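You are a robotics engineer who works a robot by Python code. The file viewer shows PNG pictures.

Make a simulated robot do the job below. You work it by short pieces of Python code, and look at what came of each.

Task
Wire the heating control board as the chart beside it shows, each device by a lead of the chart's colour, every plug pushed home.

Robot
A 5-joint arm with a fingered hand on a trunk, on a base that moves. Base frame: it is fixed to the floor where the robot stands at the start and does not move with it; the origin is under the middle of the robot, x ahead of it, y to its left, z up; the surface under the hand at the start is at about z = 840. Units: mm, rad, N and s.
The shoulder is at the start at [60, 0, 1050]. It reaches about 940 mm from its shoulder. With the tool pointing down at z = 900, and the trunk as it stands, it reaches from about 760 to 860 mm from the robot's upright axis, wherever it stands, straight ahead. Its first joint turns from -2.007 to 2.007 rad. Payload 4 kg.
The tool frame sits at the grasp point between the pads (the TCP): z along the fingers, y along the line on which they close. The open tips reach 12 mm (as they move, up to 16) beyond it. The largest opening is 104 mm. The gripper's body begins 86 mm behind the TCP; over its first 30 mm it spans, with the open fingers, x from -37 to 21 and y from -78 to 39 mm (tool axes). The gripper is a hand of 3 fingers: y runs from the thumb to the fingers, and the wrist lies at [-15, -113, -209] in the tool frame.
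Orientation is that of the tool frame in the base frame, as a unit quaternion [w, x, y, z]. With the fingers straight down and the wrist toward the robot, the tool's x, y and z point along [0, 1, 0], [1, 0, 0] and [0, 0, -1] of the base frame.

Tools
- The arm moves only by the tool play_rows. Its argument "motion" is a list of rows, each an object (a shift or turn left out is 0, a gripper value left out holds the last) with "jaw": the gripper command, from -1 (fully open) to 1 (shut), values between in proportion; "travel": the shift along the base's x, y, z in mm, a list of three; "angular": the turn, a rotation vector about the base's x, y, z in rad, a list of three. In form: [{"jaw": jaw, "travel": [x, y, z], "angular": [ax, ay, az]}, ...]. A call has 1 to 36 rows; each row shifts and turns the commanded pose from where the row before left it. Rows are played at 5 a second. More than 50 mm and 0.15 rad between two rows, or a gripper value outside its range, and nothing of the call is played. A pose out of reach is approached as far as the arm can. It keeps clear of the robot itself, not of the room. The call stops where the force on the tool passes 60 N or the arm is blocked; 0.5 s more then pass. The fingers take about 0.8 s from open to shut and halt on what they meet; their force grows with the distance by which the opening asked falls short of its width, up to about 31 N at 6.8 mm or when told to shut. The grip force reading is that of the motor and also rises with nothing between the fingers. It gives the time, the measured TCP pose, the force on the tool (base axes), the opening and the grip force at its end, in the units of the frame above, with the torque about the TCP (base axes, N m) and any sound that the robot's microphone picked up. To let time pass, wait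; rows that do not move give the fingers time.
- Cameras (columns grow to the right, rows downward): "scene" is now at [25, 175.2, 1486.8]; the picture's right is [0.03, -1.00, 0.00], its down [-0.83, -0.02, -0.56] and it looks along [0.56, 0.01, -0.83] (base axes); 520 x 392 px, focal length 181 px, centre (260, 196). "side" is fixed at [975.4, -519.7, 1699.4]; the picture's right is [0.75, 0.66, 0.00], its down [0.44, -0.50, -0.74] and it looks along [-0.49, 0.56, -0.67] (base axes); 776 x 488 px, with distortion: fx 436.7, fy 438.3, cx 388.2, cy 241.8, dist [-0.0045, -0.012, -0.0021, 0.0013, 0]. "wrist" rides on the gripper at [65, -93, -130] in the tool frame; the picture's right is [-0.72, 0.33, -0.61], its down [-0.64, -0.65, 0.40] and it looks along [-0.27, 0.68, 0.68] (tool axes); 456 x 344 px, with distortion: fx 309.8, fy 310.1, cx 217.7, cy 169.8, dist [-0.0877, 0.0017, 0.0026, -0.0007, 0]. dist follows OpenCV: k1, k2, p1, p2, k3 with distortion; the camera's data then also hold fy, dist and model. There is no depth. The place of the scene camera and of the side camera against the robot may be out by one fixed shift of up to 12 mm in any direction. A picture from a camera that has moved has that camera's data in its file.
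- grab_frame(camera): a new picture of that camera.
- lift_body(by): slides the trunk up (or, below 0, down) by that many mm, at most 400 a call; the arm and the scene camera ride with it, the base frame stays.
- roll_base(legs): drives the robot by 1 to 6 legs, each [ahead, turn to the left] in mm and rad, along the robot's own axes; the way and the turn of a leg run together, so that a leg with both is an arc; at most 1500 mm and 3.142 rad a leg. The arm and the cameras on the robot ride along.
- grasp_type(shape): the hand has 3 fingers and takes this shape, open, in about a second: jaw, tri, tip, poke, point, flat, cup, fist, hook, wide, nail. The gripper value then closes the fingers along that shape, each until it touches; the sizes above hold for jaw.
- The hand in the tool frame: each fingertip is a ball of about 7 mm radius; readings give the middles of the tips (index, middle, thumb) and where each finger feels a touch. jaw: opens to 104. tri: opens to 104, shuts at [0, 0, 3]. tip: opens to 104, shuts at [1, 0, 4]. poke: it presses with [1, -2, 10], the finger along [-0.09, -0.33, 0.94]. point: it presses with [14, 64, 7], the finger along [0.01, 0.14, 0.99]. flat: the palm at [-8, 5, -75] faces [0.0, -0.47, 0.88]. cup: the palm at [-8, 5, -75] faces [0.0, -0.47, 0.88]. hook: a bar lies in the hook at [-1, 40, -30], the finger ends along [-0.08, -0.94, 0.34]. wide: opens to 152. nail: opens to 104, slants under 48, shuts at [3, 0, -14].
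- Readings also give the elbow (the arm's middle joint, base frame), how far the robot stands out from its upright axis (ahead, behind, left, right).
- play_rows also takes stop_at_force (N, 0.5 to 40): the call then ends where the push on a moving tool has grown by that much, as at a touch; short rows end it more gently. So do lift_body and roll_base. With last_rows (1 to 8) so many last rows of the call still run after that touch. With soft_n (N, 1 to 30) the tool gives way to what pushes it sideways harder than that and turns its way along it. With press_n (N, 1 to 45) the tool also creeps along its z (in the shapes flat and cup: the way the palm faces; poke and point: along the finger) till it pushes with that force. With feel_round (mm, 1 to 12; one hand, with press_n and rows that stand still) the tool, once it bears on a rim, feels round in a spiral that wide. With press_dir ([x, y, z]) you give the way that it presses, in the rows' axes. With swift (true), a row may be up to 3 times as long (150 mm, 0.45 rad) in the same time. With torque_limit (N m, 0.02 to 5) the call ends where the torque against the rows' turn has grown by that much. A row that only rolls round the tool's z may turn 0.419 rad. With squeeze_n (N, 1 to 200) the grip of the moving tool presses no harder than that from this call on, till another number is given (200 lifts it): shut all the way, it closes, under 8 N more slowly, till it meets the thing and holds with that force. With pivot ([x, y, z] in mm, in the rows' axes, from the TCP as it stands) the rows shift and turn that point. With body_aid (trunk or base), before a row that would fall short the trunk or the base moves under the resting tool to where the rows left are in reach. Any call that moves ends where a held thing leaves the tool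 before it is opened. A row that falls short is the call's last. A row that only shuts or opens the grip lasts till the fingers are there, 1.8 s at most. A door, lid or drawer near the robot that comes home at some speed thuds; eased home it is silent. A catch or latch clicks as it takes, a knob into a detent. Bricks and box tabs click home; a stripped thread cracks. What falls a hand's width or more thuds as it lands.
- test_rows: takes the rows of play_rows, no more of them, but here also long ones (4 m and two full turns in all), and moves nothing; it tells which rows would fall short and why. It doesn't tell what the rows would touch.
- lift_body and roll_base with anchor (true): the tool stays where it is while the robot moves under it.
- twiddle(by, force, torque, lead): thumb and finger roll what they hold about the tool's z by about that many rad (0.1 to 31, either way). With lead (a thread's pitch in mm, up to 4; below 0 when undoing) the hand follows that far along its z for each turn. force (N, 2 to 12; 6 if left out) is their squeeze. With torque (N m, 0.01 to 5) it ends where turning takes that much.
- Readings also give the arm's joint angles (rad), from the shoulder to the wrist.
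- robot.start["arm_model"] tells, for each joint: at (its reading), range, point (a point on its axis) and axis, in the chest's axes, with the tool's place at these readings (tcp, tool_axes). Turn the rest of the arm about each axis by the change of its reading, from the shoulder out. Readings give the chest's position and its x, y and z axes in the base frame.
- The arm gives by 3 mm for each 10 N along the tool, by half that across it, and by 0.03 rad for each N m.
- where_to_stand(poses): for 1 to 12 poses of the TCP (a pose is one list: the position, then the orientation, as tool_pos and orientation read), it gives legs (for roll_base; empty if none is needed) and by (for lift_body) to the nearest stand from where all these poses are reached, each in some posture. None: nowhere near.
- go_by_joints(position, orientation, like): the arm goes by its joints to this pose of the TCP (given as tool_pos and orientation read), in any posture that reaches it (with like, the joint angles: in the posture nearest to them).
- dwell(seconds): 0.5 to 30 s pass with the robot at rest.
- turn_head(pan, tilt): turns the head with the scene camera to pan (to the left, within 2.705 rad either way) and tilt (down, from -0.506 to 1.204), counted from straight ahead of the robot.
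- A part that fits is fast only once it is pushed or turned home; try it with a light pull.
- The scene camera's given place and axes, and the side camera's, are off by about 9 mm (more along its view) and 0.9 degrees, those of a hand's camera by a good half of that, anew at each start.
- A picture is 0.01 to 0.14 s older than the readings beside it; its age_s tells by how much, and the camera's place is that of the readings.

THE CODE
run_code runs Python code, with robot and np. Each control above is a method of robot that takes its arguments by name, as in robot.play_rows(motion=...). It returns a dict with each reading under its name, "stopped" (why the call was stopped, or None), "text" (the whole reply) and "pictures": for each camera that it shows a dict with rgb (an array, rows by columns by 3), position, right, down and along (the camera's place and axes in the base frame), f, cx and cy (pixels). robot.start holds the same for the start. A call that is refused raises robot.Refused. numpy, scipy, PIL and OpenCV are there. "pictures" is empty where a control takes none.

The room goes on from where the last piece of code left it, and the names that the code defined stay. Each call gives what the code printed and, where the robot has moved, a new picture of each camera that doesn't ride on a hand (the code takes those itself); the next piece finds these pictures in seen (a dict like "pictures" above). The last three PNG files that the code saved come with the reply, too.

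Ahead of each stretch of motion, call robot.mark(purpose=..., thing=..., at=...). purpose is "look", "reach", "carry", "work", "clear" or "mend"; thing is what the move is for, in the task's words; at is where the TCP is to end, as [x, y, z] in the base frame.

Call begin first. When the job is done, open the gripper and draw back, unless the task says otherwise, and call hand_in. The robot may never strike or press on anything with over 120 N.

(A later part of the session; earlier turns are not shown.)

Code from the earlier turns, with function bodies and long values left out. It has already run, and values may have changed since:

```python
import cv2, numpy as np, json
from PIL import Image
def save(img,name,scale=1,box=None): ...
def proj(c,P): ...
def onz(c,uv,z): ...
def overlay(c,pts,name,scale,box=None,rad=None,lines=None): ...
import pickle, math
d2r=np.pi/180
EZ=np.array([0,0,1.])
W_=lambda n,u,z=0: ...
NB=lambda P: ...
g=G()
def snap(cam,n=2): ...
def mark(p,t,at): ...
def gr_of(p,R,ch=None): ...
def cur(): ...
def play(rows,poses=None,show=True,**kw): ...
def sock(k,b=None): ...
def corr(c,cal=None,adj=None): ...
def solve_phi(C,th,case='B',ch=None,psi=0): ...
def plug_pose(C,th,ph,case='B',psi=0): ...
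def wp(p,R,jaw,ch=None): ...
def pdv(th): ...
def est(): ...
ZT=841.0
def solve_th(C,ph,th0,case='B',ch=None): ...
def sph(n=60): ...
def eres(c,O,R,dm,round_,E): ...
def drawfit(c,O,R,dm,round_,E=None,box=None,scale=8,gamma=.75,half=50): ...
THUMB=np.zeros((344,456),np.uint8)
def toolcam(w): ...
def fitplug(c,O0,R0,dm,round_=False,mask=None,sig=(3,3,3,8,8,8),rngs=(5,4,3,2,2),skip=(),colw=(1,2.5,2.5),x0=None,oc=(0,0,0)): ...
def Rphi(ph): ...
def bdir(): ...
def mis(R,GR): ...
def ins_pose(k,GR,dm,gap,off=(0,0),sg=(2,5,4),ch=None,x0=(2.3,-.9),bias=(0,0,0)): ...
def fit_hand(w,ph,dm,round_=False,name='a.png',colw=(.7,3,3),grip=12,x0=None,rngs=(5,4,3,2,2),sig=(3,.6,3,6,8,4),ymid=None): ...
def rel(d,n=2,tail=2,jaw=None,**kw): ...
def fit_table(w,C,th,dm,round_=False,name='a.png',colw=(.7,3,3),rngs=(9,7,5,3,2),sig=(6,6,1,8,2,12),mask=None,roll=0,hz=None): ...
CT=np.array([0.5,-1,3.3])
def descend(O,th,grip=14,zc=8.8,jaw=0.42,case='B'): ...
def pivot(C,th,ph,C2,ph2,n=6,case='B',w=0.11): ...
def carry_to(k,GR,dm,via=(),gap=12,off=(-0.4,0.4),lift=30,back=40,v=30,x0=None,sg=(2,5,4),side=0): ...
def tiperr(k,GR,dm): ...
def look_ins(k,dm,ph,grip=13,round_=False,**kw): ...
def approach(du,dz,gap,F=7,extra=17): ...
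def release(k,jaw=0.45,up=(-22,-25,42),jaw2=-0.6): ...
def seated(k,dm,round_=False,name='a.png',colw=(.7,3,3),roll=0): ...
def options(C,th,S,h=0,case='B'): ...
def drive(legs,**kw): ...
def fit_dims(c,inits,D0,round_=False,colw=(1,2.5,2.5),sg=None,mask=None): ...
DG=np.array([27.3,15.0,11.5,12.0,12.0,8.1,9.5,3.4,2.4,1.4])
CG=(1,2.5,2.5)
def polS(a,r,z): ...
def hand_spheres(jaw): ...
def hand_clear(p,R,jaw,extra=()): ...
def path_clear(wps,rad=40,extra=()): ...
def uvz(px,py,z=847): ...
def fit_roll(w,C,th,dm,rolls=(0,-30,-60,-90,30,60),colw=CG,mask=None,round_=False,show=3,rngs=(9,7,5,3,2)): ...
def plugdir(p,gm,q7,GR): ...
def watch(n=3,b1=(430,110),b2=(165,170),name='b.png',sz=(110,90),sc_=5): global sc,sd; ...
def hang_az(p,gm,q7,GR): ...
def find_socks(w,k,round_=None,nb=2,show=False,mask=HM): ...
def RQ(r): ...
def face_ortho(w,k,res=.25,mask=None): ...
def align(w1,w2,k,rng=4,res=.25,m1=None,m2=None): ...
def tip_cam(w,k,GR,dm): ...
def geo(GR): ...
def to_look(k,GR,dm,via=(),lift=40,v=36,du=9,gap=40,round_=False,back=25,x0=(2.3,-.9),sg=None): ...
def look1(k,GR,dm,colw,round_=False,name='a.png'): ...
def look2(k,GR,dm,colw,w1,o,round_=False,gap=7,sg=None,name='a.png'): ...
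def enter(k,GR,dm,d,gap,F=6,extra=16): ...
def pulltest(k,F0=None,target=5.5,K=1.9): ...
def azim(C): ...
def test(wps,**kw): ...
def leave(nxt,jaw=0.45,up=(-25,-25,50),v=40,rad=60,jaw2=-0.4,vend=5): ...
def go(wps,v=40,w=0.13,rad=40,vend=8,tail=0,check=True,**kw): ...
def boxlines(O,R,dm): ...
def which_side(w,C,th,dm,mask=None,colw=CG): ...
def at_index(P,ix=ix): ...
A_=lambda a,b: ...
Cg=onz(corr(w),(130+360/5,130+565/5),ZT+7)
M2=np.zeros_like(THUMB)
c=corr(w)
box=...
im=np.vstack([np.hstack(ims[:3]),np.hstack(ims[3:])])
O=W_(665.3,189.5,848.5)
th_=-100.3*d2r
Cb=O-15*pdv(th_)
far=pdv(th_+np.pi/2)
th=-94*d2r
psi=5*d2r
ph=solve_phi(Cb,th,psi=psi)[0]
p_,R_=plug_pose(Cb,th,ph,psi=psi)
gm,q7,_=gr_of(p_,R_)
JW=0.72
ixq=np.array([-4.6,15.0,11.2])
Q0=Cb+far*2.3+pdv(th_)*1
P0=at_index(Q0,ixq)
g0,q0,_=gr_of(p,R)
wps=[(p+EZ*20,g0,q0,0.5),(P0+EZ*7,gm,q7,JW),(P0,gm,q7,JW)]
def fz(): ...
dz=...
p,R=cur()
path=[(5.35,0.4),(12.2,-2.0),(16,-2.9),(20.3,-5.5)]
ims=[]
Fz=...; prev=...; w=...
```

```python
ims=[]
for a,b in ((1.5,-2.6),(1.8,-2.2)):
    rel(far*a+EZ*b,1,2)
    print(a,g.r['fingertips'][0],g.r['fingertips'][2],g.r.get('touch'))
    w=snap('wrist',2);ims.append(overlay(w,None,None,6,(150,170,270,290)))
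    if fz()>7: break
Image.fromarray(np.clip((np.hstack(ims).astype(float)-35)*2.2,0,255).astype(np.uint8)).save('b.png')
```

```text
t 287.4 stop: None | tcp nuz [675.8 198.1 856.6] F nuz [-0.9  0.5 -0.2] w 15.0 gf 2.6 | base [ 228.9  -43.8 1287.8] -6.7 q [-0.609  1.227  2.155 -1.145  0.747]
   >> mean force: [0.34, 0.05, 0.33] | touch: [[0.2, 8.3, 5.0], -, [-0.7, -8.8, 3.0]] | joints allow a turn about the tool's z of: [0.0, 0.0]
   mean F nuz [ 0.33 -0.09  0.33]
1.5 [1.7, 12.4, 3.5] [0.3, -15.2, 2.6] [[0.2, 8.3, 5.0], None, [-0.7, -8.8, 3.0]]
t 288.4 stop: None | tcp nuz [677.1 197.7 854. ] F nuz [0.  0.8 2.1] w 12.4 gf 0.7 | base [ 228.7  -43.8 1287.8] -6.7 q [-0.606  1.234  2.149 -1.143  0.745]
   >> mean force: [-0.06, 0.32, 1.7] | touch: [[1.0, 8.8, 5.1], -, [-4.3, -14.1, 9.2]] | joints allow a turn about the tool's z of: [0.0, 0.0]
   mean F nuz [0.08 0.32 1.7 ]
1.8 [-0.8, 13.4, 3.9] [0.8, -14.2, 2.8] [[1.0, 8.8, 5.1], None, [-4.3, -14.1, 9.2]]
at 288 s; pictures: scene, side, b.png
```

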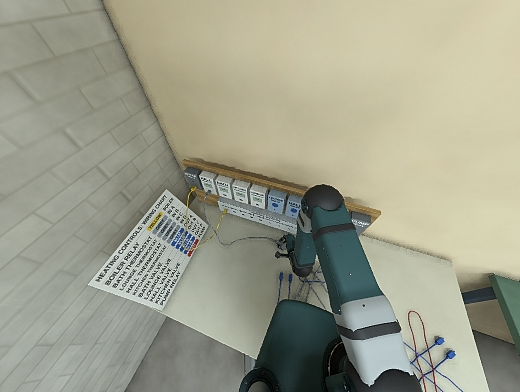

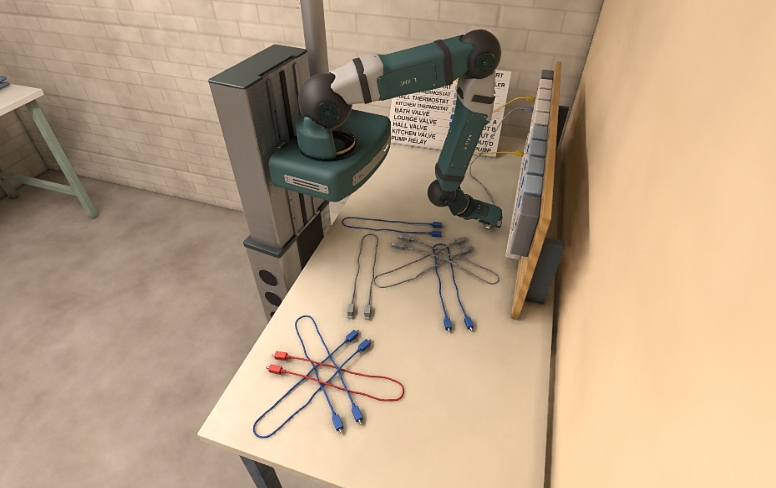

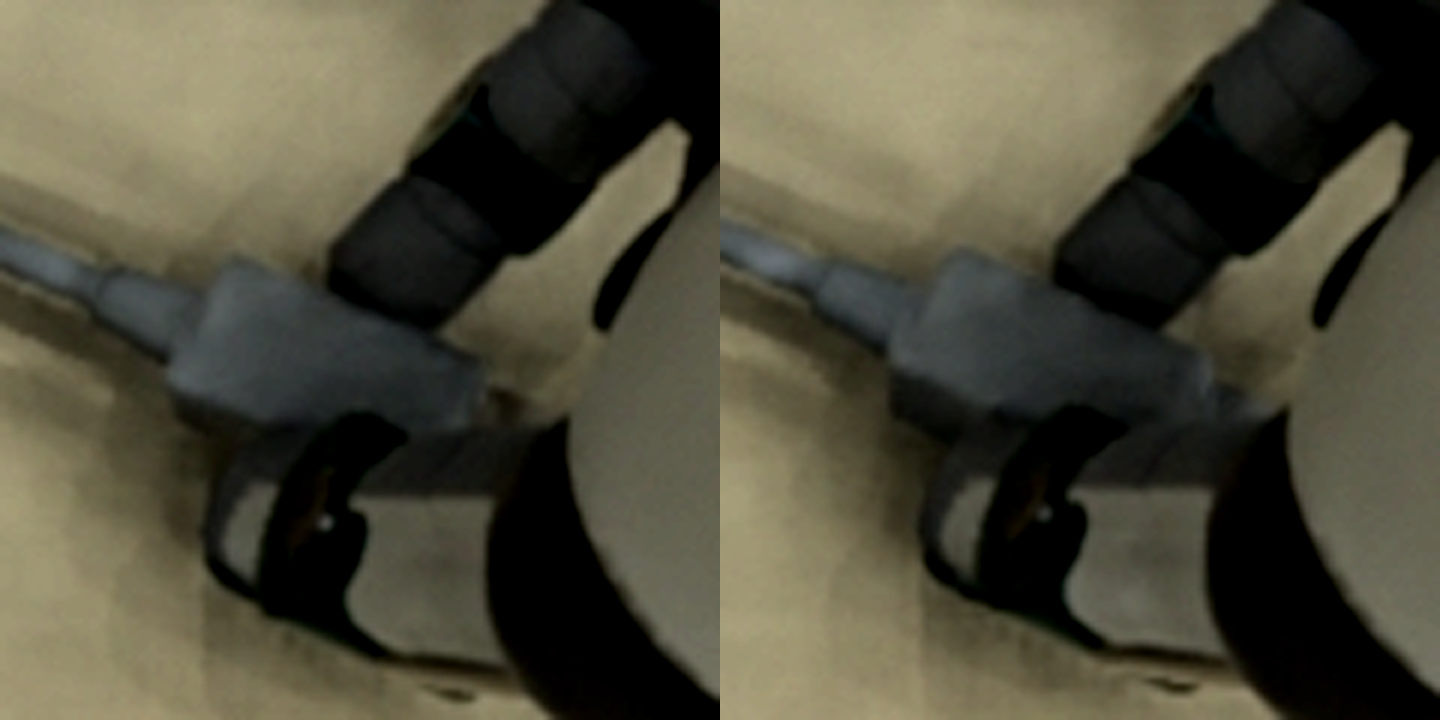

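```python
p,R=est();Cn=p+R@CT
ph=solve_phi(Cn,th)[0];p2,R2=plug_pose(Cn-EZ*0.6,th,ph)
go([wp(p2,R2,JW)],v=3,w=0.04,vend=2)
print(g.r['fingertips'],g.r.get('touch'))
play([{'jaw':1}],squeeze_n=3)
print(g.r['fingertips'],g.r.get('touch'),ph/d2r)
w=snap('wrist',2);GR=fit_hand(w,ph,DG,colw=CG,grip=13,sig=(3,.6,3,15,8,8))
Image.fromarray(np.clip((overlay(w,None,None,7,(150,170,270,290)).astype(float)-35)*2.2,0,255).astype(np.uint8)).save('b.png')
```

```text
t 289.4 stop: None | tcp nuz [678.4 197.7 853. ] F nuz [-0.1 -0.2  1.3] w 11.6 gf 0.5 | base [ 228.9  -43.8 1287.8] -6.7 q [-0.607  1.175  2.142 -0.974  0.738]
   >> touch: [[1.0, 7.6, 4.9], -, [-2.9, -10.6, 6.2]] | joints allow a turn about the tool's z of: [0.0, 0.0]
   err nuz [ 1.1 -0.1 -0.5] rot [ 0.39 -0.16 -0.41]
[[-0.8, 13.4, 3.9], [-9.1, -4.0, -48.5], [0.1, -15.7, 3.1]] [[1.0, 7.6, 4.9], None, [-2.9, -10.6, 6.2]]
t 290.1 stop: None | tcp nuz [678.1 197.8 852.8] F nuz [ 0.  -0.4  0.3] w 10.2 gf 2.3 | base [ 228.9  -43.8 1287.8] -6.7 q [-0.607  1.171  2.142 -0.96   0.74 ]
   >> mean force: [-0.27, -0.16, 0.36] | touch: [[0.9, 7.6, 3.2], -, [0.0, -7.2, 2.6]] | joints allow a turn about the tool's z of: [0.0, 0.0]
[[1.1, 12.9, 3.2], [-8.1, -4.1, -52.3], [-0.5, -13.1, 2.6]] [[0.9, 7.6, 3.2], None, [0.0, -7.2, 2.6]] -28.407409828785102
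pinch in plug [-11.6   0.3   2.9] phi -27.0 yaw -0.9 roll 3.3 rms 0.20 n 69 tip(tool) [-21.9  -0.8  -4.7] ys [-0.1 -1.2  0.2]
at 290 s; pictures: scene, side, a.png, b.png
```

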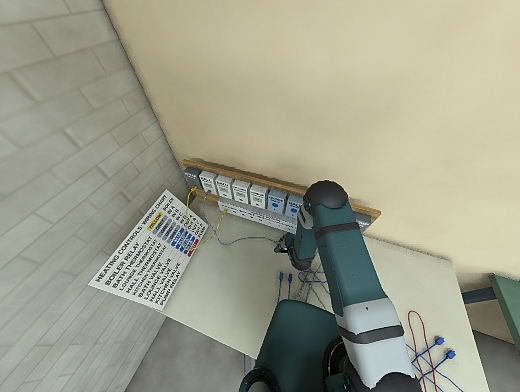

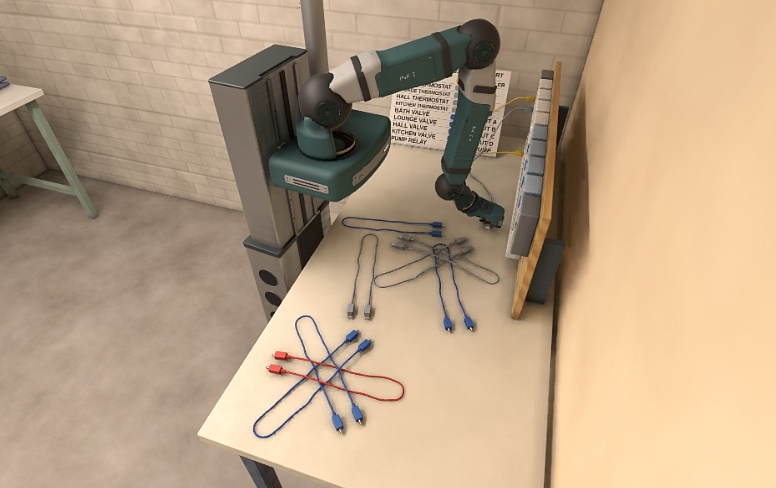

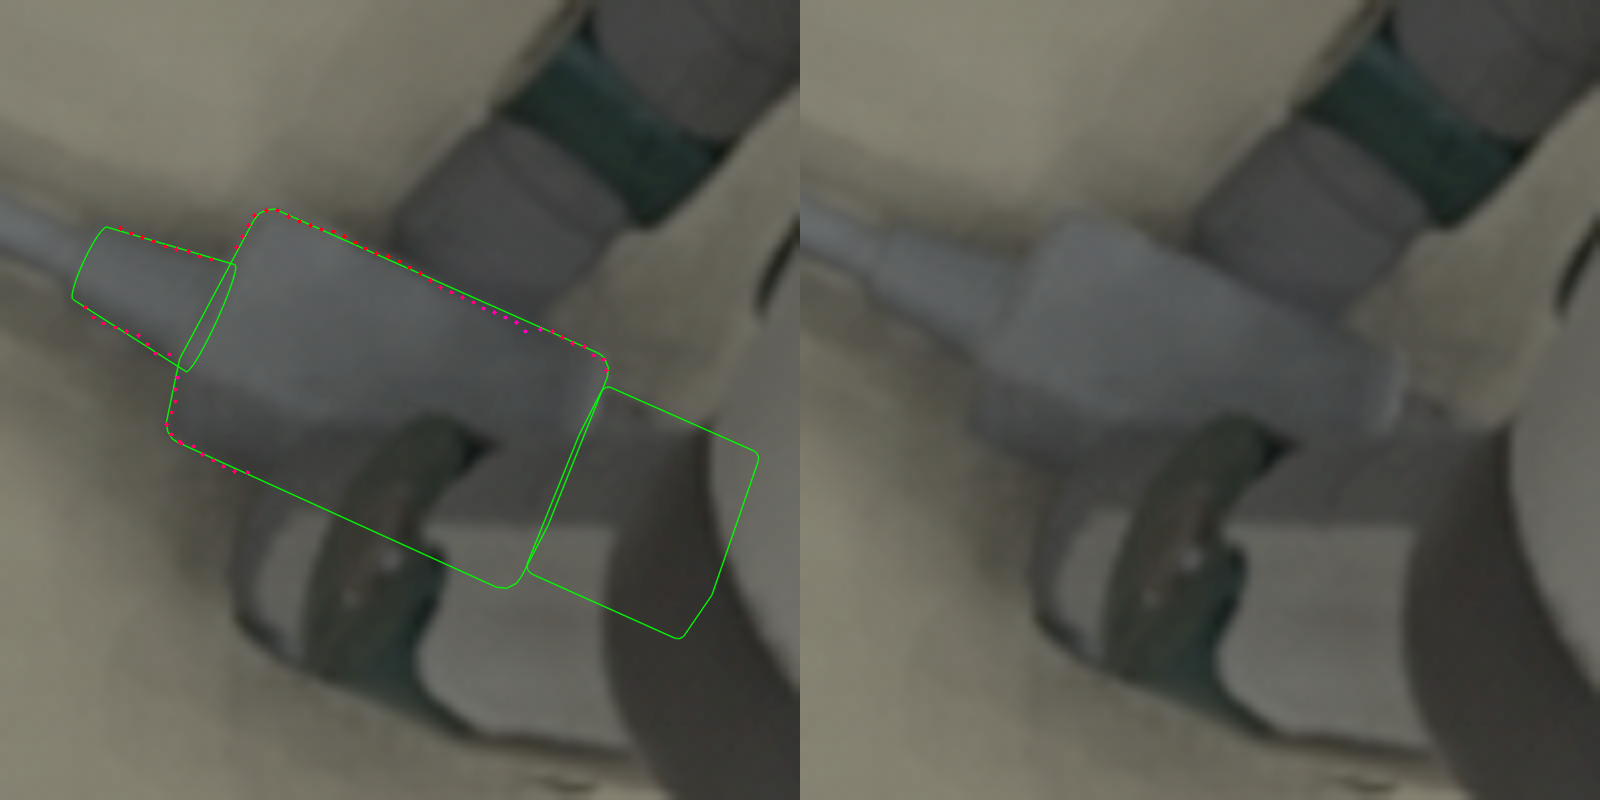

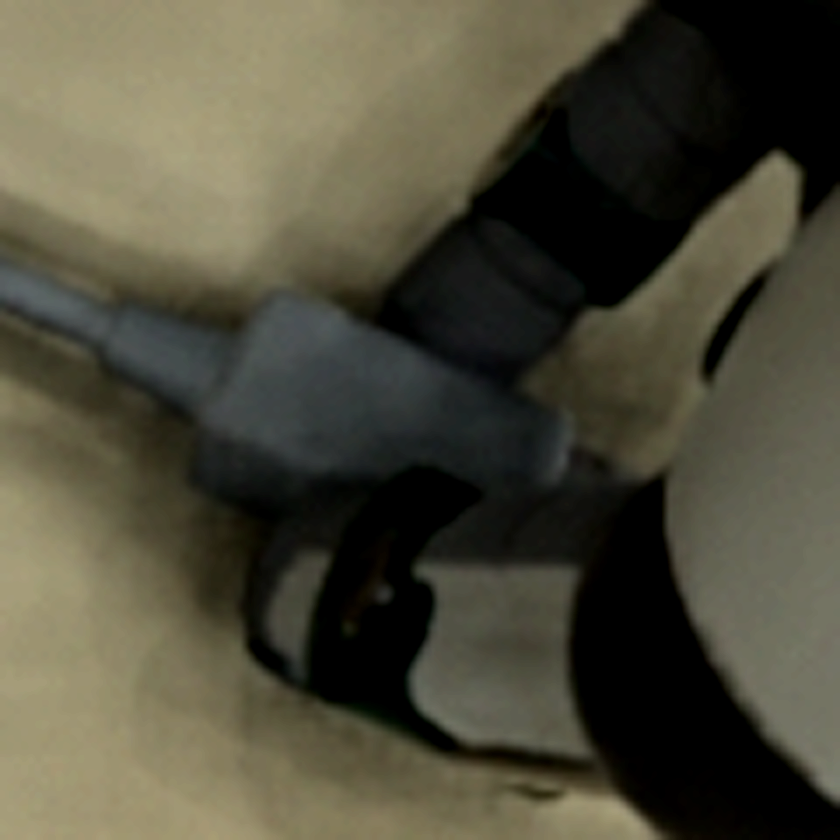

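```python
k='hInC'
p,R=est();C=p+R@CT;C[2]=ZT+8.6
def pivot_path(C,th,ph,Cs,ph2,n=8,case='B',v=22,w=0.11):
    P=np.array([C]+list(Cs));s_=np.r_[0,np.cumsum(np.linalg.norm(np.diff(P,axis=0),axis=1)+1e-3)];s_/=s_[-1];wps=[];t_=th
    for s in np.linspace(0,1,n+1)[1:]:
        Cq=np.array([np.interp(s,s_,P[:,j]) for j in range(3)]);p_=ph+(ph2-ph)*s;t_=solve_th(Cq,p_,t_,case);wps.append(wp(*plug_pose(Cq,t_,p_,case),1))
    return wps,t_
C2=W_(628,345,ZT+8.4);ph2=49*d2r
wps,t2=pivot_path(C,th,ph,[W_(645,240,ZT+8.6),C2],ph2);print(t2/d2r,path_clear(wps))
mark('carry','grey lead',C2)
go(wps,v=22,w=0.11,vend=5)
C,th,ph=C2,t2,ph2
print(g.r['fingertips'],g.r.get('touch'))
w=snap('wrist',1);GR=fit_hand(w,ph,DG,colw=CG,grip=12);save(w['rgb'],'b.png',2)
pi_,Ri=ins_pose(k,GR,DG,7);print(mis(Ri,GR),hand_clear(pi_+bdir()*19,Ri,1))
```

```text
7.325521929602937 (17.1, 'hub', array([  4.,  37., -22.]))
t 295.0 stop: None | tcp nuz [625.7 345.4 852.1] F nuz [ 0.8 -1.1  0.6] w 9.8 gf 2.6 | base [ 228.9  -43.8 1287.8] -6.7 q [-1.026  1.262  1.986 -1.127 -1.087]
   >> touch: [[1.3, 6.6, 3.0], -, [0.7, -8.9, 3.9]] | joints allow a turn about the tool's z of: [0.0, 0.0]
   err nuz [-0.1 -0.3  0.2] rot [ 0.13 -0.1  -0.23]
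[[0.4, 11.9, 3.6], [-8.2, -4.2, -53.3], [0.0, -13.9, 2.9]] [[1.3, 6.6, 3.0], None, [0.7, -8.9, 3.9]]
pinch in plug [-11.2   0.1   1. ] phi 48.0 yaw -0.2 roll 4.4 rms 0.25 n 46 tip(tool) [-14.3  -1.2  21.3] ys [-1.  -1.2 -1.2]
[ 0.398 -2.781  3.055] (2.3, 'hub', array([  0., -14.,   3.]))
at 295 s; pictures: scene, side, a.png, b.png
```

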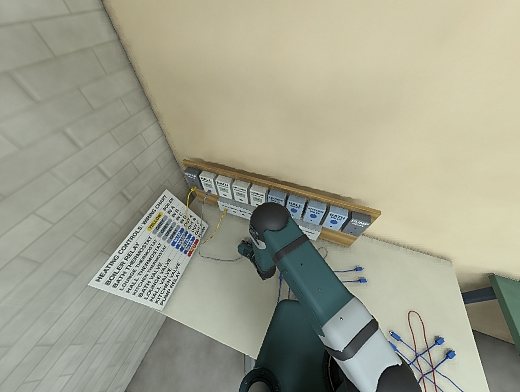

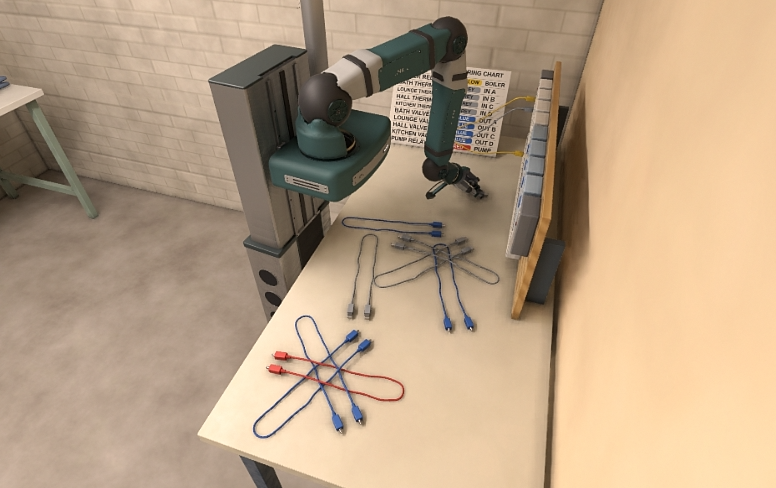

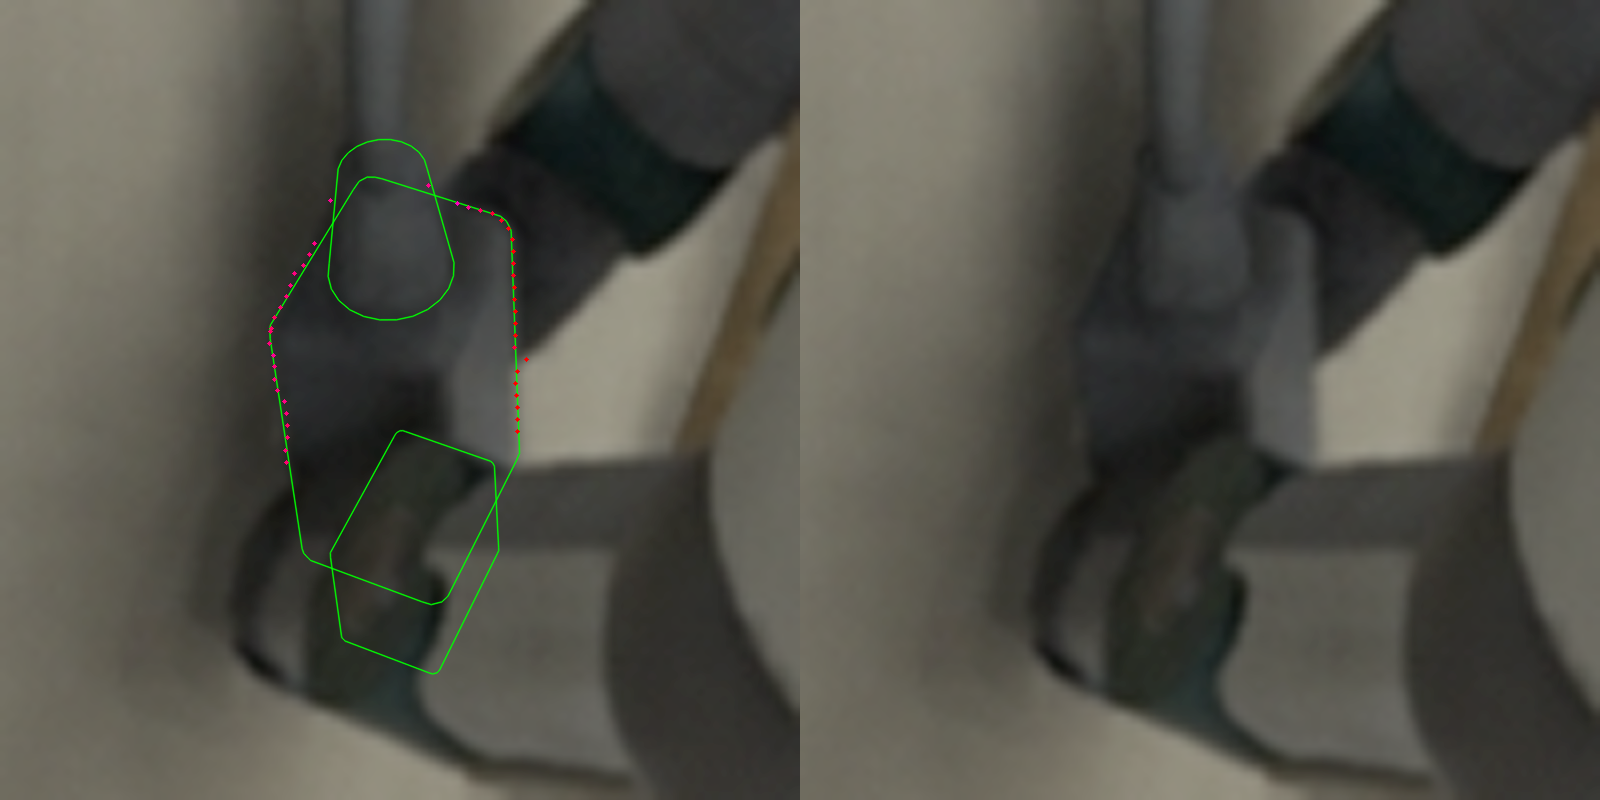

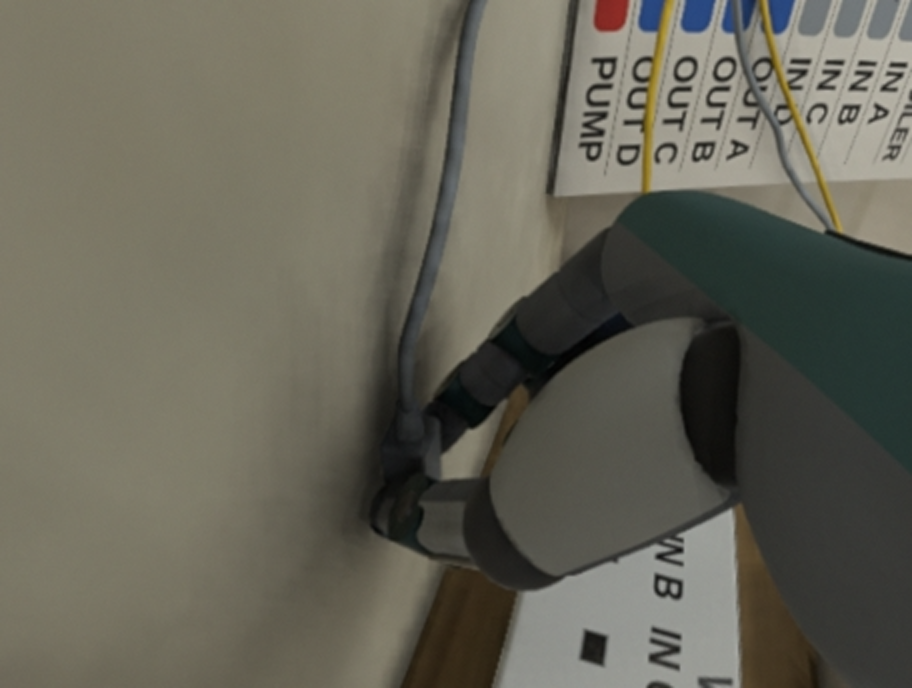

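```python
def ins(k,GR,dm,colw,via=(),round_=False,lift=35,back=22,sq=12,x0=(2.2,-1.0),v=30):
    if sq: play([{'jaw':1}],squeeze_n=sq,show=False)
    to_look(k,GR,dm,via=via,lift=lift,back=back,round_=round_,x0=x0,v=v)
    w1,GR,o=look1(k,GR,dm,colw,round_,name='b.png');save(w1['rgb'],'c.png',2);g.w1=w1;g.o=o;g.GR=GR
    if o is None or np.abs(o).max()>4.5: print('socket not found');return False
    w2,GR,d,gap=look2(k,GR,dm,colw,w1,o,round_);g.GR=GR;g.d=d;g.gap=gap
    m=mis(cur()[1],GR)
    if np.abs(d).max()>4 or np.abs(m[1:] if round_ else m).max()>7: print('not aligned');return False
    mark('work',g.thing,sock(k)-bdir()*12);enter(k,GR,dm,d,gap);return True
ok=ins(k,GR,DG,CG)
```

```text
t 297.2 stop: None | tcp nuz [673.  380.4 921.1] F nuz [ 0.7 -0.4  0.4] w 10.9 gf 6.5 | base [ 228.8  -43.7 1287.8] -6.7 q [-0.997  1.023  1.932 -0.717 -1.058]
   >> touch: [[1.0, 8.2, 4.3], -, [1.1, -7.1, 3.6]] | joints allow a turn about the tool's z of: [0.0, 0.0]
   err nuz [-1.4 -0.8 -0.9] rot [-0.02  0.   -0.18]
pinch in plug [-10.4   0.3   1.4] phi 44.8 yaw -0.3 roll 6.8 rms 0.35 n 52 tip(tool) [-14.4  -0.2  20.2] ys [ 0.8 -1.2  0.5]
  tip-model [-39.6   8.8   3.5]
socket not found
at 297 s; pictures: scene, side, b.png, c.png
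```

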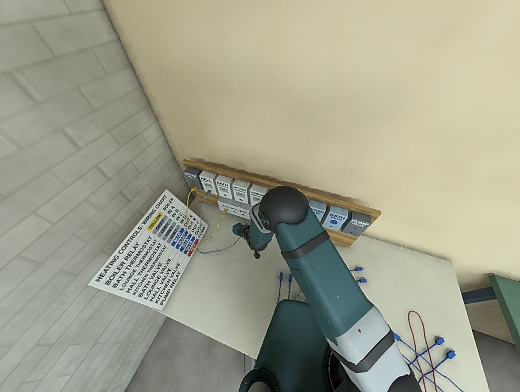

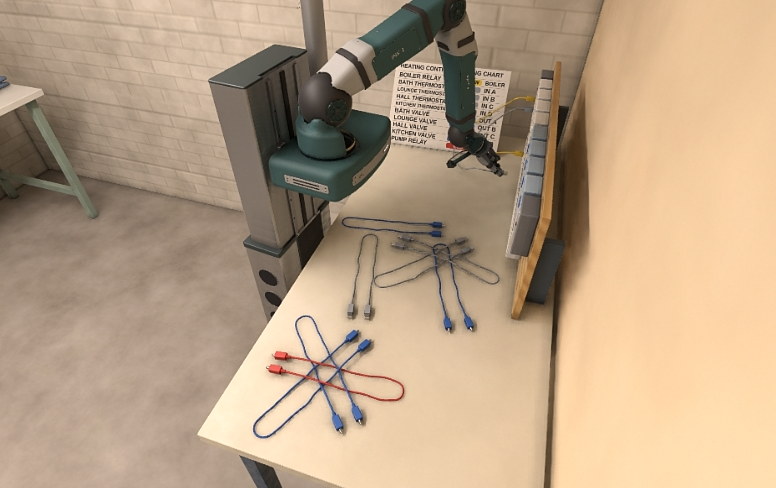

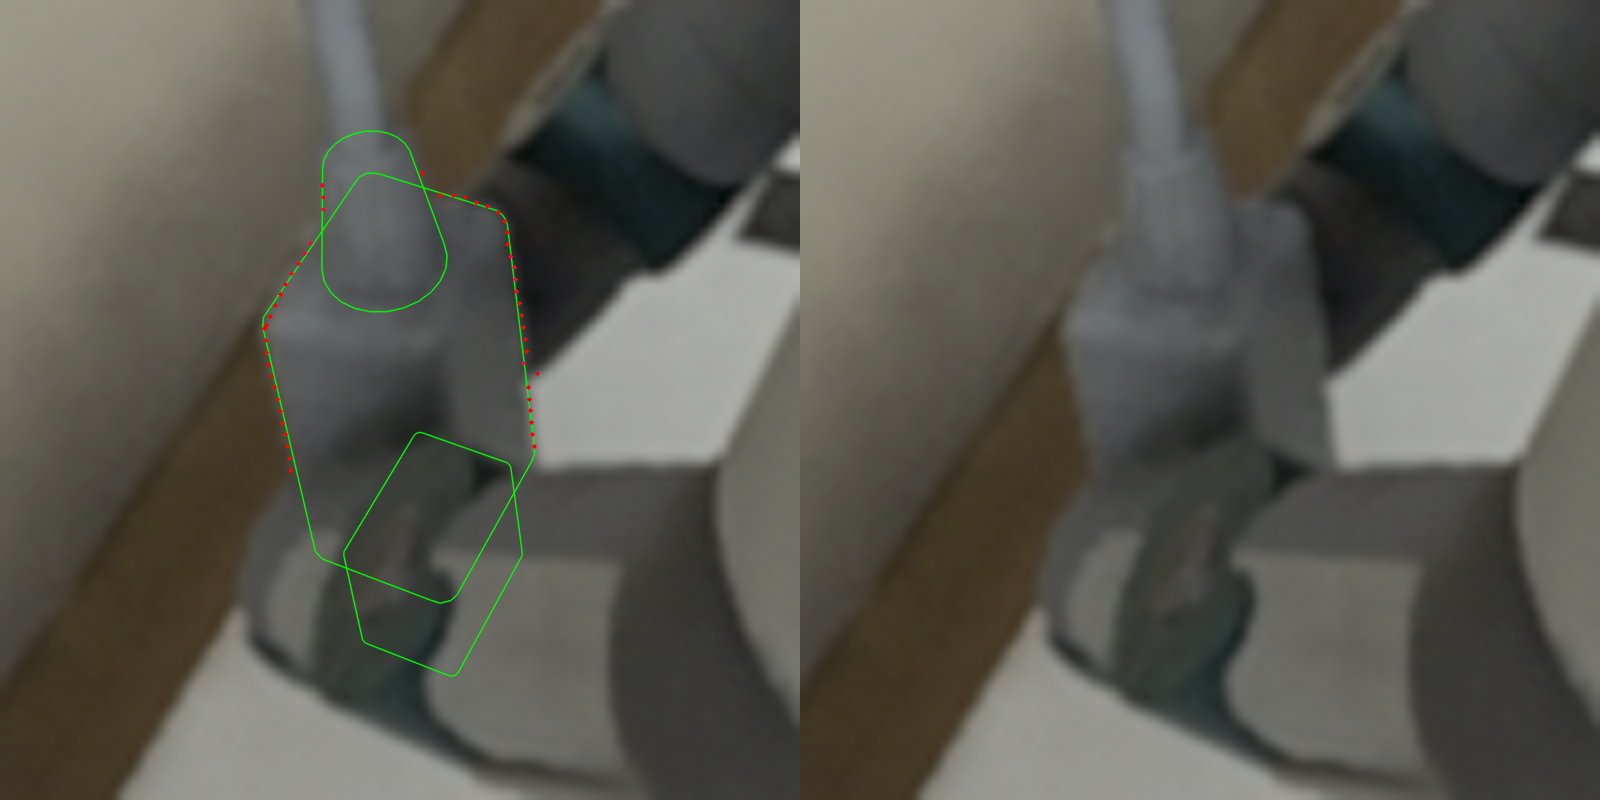

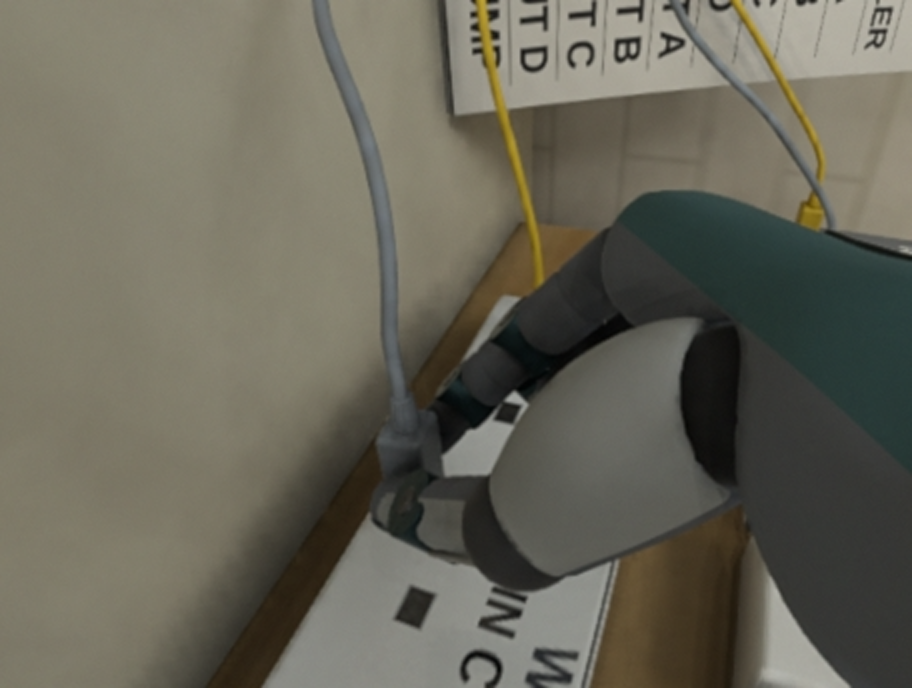

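```python
def look1(k,GR,dm,colw,round_=False,name='a.png'):
    w=snap('wrist',1);GR=fit_hand(w,geo(GR)-2*d2r,dm,round_,grip=-(GR[1].T@(CT-GR[0]))[0],colw=colw,name=name)
    so=find_socks(w,k,nb=0,show=True,mask=None);print('  tip-model',tip_cam(w,k,GR,dm).round(1))
    return w,GR,(np.array(so[k]) if k in so else None)
so=find_socks(g.w1,k,nb=0,show=True,mask=None);o=np.array(so[k]);GR=g.GR
def ins2(k,GR,dm,colw,w1,o,round_=False):
    w2,GR,d,gap=look2(k,GR,dm,colw,w1,o,round_);g.GR=GR;g.d=d;g.gap=gap
    m=mis(cur()[1],GR)
    if np.abs(d).max()>4 or np.abs(m[1:] if round_ else m).max()>7: print('not aligned');return False
    mark('work',g.thing,sock(k)-bdir()*12);enter(k,GR,dm,d,gap);return True
play([{'jaw':1}],squeeze_n=14)
ok=ins2(k,GR,DG,CG,g.w1,o)
```

```text
hInC du -1.7 dz 2.4 area 123 size 13.2 x 9.6 True
t 297.7 stop: None | tcp nuz [673.  380.4 921.1] F nuz [-0.3  1.5 -0.6] w 10.8 gf 7.7 | base [ 228.8  -43.7 1287.8] -6.7 q [-0.997  1.023  1.934 -0.719 -1.059]
   >> mean force: [0.01, 0.03, -0.6] | touch: [[1.0, 8.5, 4.3], -, [0.7, -6.8, 3.0]] | joints allow a turn about the tool's z of: [0.0, 0.0]
planned mis [ 0.4 -2.6  2.5]
t 299.1 stop: None | tcp nuz [707.4 369.3 922.3] F nuz [-0.9 -0.4  0.3] w 10.2 gf 7.6 | base [ 230.4  -41.6 1288.1] -6.7 q [-0.942  1.023  1.862 -0.6   -1.082]
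   >> touch: [[0.0, 7.5, 4.0], -, [1.4, -6.4, 3.0]] | joints allow a turn about the tool's z of: [0.0, 0.0]
   err nuz [-0.7 -0.7  0.3] rot [-0.16 -0.12  0.03]
pinch in plug [-8.4  0.3  1.5] phi 42.5 yaw -3.4 roll 5.7 rms 0.48 n 60 tip(tool) [-13.5  -1.2  18.3] ys [ 0.9 -1.2  0.5]
  align [   1.      0.75    0.94 1012.62] True tip-model [-7.1 -1.9  4.9] socket [-0.7  3.1] need [ 1.2 -1.8] mis [-0.8  0.1 -0.3]
t 300.8 stop: stopped in row 5: the force on the tool changed by as much as was asked; the commanded pose now lies on the row's line, as far along as the tool got | tcp nuz [713.7 370.8 918.9] F nuz [-3.2  0.5 -0.2] w 10.3 gf 11.8 | base [ 229.9  -41.5 1288.1] -6.7 q [-0.934  1.037  1.836 -0.583 -1.082]
   >> touch: [[0.9, 8.3, 4.4], -, [1.7, -6.3, 3.0]] | joints allow a turn about the tool's z of: [0.0, 0.0] | stopped in row 5: the force on the tool changed by as much as was asked; the commanded pose now lies on the row's line, as far along as the tool got
   err nuz [-17.2   0.2  -1.5] rot [-0.25  0.12  1.05]
  tip-socket [-3.4 -2.5  0.1] tips [-0.2, 13.2, 4.1] [3.3, -11.0, 1.7]
at 301 s; pictures: scene, side, a.png
```

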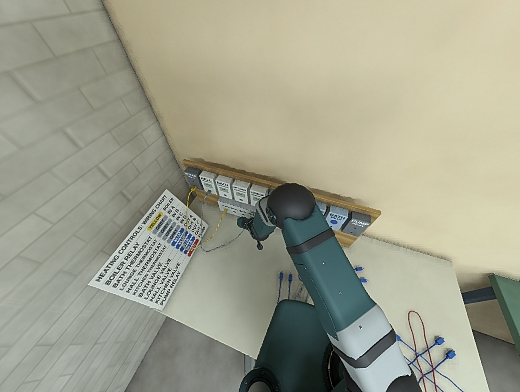

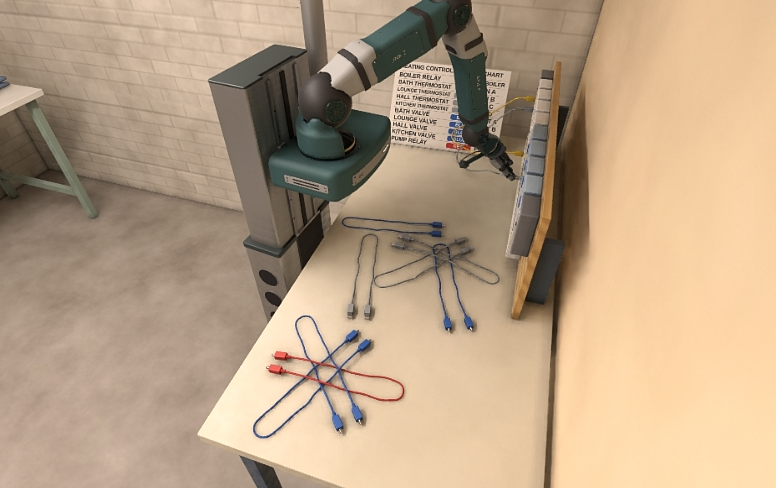

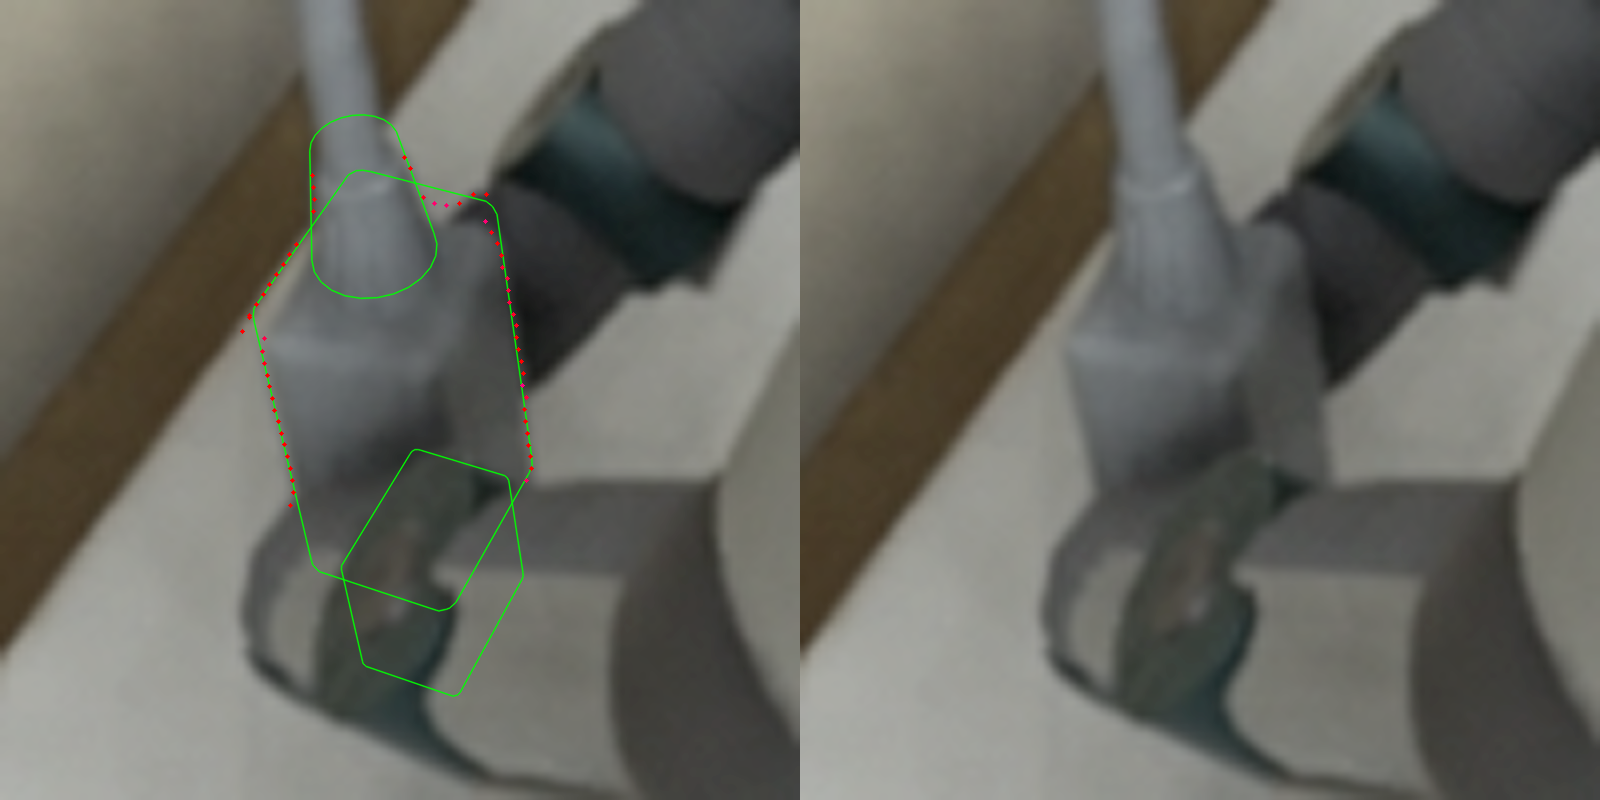

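```python
def fit_hand2(w,GR0,dm,colw,round_=False,name='a.png',starts=((0,0),(2,0),(-2,0),(0,-4),(2,-4),(0,3)),verbose=True):
    c=toolcam(w);ft=np.array(w['r']['fingertips']);tc=w['r'].get('touch');ys=[(ft[0,1]+ft[2,1])/2,-1.2]
    if tc and tc[0] and tc[2]: ys.append((tc[0][1]+tc[2][1])/2)
    Cc=np.array([0.5,np.mean(ys),3.4]);pz=GR0[1].T@(Cc-GR0[0]);out=[]
    for dg,dp in starts:
        grip=-pz[0]+dg;R0=Rphi(geo(GR0)+dp*d2r);O0=Cc+R0@np.array([grip,0,-pz[2]])
        O,R,inf=fitplug(c,O0,R0,dm,round_,THUMB,sig=(3,.6,3,6,8,4),skip=(2,),colw=colw,oc=(-grip,0,0),rngs=(4,3,2,2))
        r=eres(c,O,R,dm,round_,inf['E']);wt=np.array([e[6] for e in inf['E']]);sc_=(np.exp(-.5*(r/np.maximum(wt,.05)/.45)**2)*wt).sum()/(len(wt)+3)
        out.append((sc_,O,R,inf))
    out.sort(key=lambda o:-o[0]);sc_,O,R,inf=out[0];Cp=R.T@(Cc-O)
    if verbose: print('pinch in plug',Cp.round(1),'phi %.1f yaw %.1f roll %.1f'%(geo((O,R))/d2r,math.asin(R[1,0])/d2r,inf['x'][3]),'rms %.2f n %d'%(inf['rms'],inf['n']),'scores',[round(o[0],2) for o in out],'tips',[(o[1]+o[2][:,0]*dm[3]).round(1).tolist() for o in out[:3]])
    if name: Image.fromarray(drawfit(c,O,R,dm,round_,inf['E'])).save(name)
    return O,R
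GRa=fit_hand(g.w1,45*d2r,DG,colw=CG,grip=11,name=None)
w2=[p_ for p_ in g.pics if p_['cam']=='wrist'][-1]
GRb=fit_hand2(w2,GRa,DG,CG,name='b.png');print(tip_cam(w2,k,GRb,DG))
w=snap('wrist',2);GR=fit_hand2(w,GRb,DG,CG);al=align(g.w1,w,k);print(al,'socket',o+al[:2],'tip',tip_cam(w,k,GR,DG),mis(cur()[1],GR))
```

```text
pinch in plug [-10.    0.4   1.3] phi 45.2 yaw 0.7 roll 6.5 rms 0.37 n 52 tip(tool) [-14.1   0.1  20. ] ys [ 0.8 -1.2  0.5]
pinch in plug [-10.2   0.2   1.5] phi 44.0 yaw 0.3 roll 4.4 rms 0.36 n 52 scores [np.float64(0.75), np.float64(0.74), np.float64(0.74), np.float64(0.74), np.float64(0.68), np.float64(0.67)] tips [[-14.4, 0.1, 19.9], [-14.6, 0.0, 20.0], [-14.6, -0.0, 20.0]]
[-5.422 -0.471  4.171]
pinch in plug [-5.8  0.2  1.2] phi 45.1 yaw -3.2 roll 6.6 rms 0.52 n 57 scores [np.float64(0.72), np.float64(0.68), np.float64(0.67), np.float64(0.66), np.float64(0.66), np.float64(0.63)] tips [[-11.2, -0.8, 16.8], [-11.4, -1.0, 16.9], [-11.5, -0.6, 17.4]]
(np.float64(1.0), np.float64(-0.5), 0.48097720742225647, 895.6875) socket [-0.696  1.867] tip [-4.033 -0.315  0.341] [-0.091 -2.617 -0.908]
at 301 s; pictures: b.png, a.png
```

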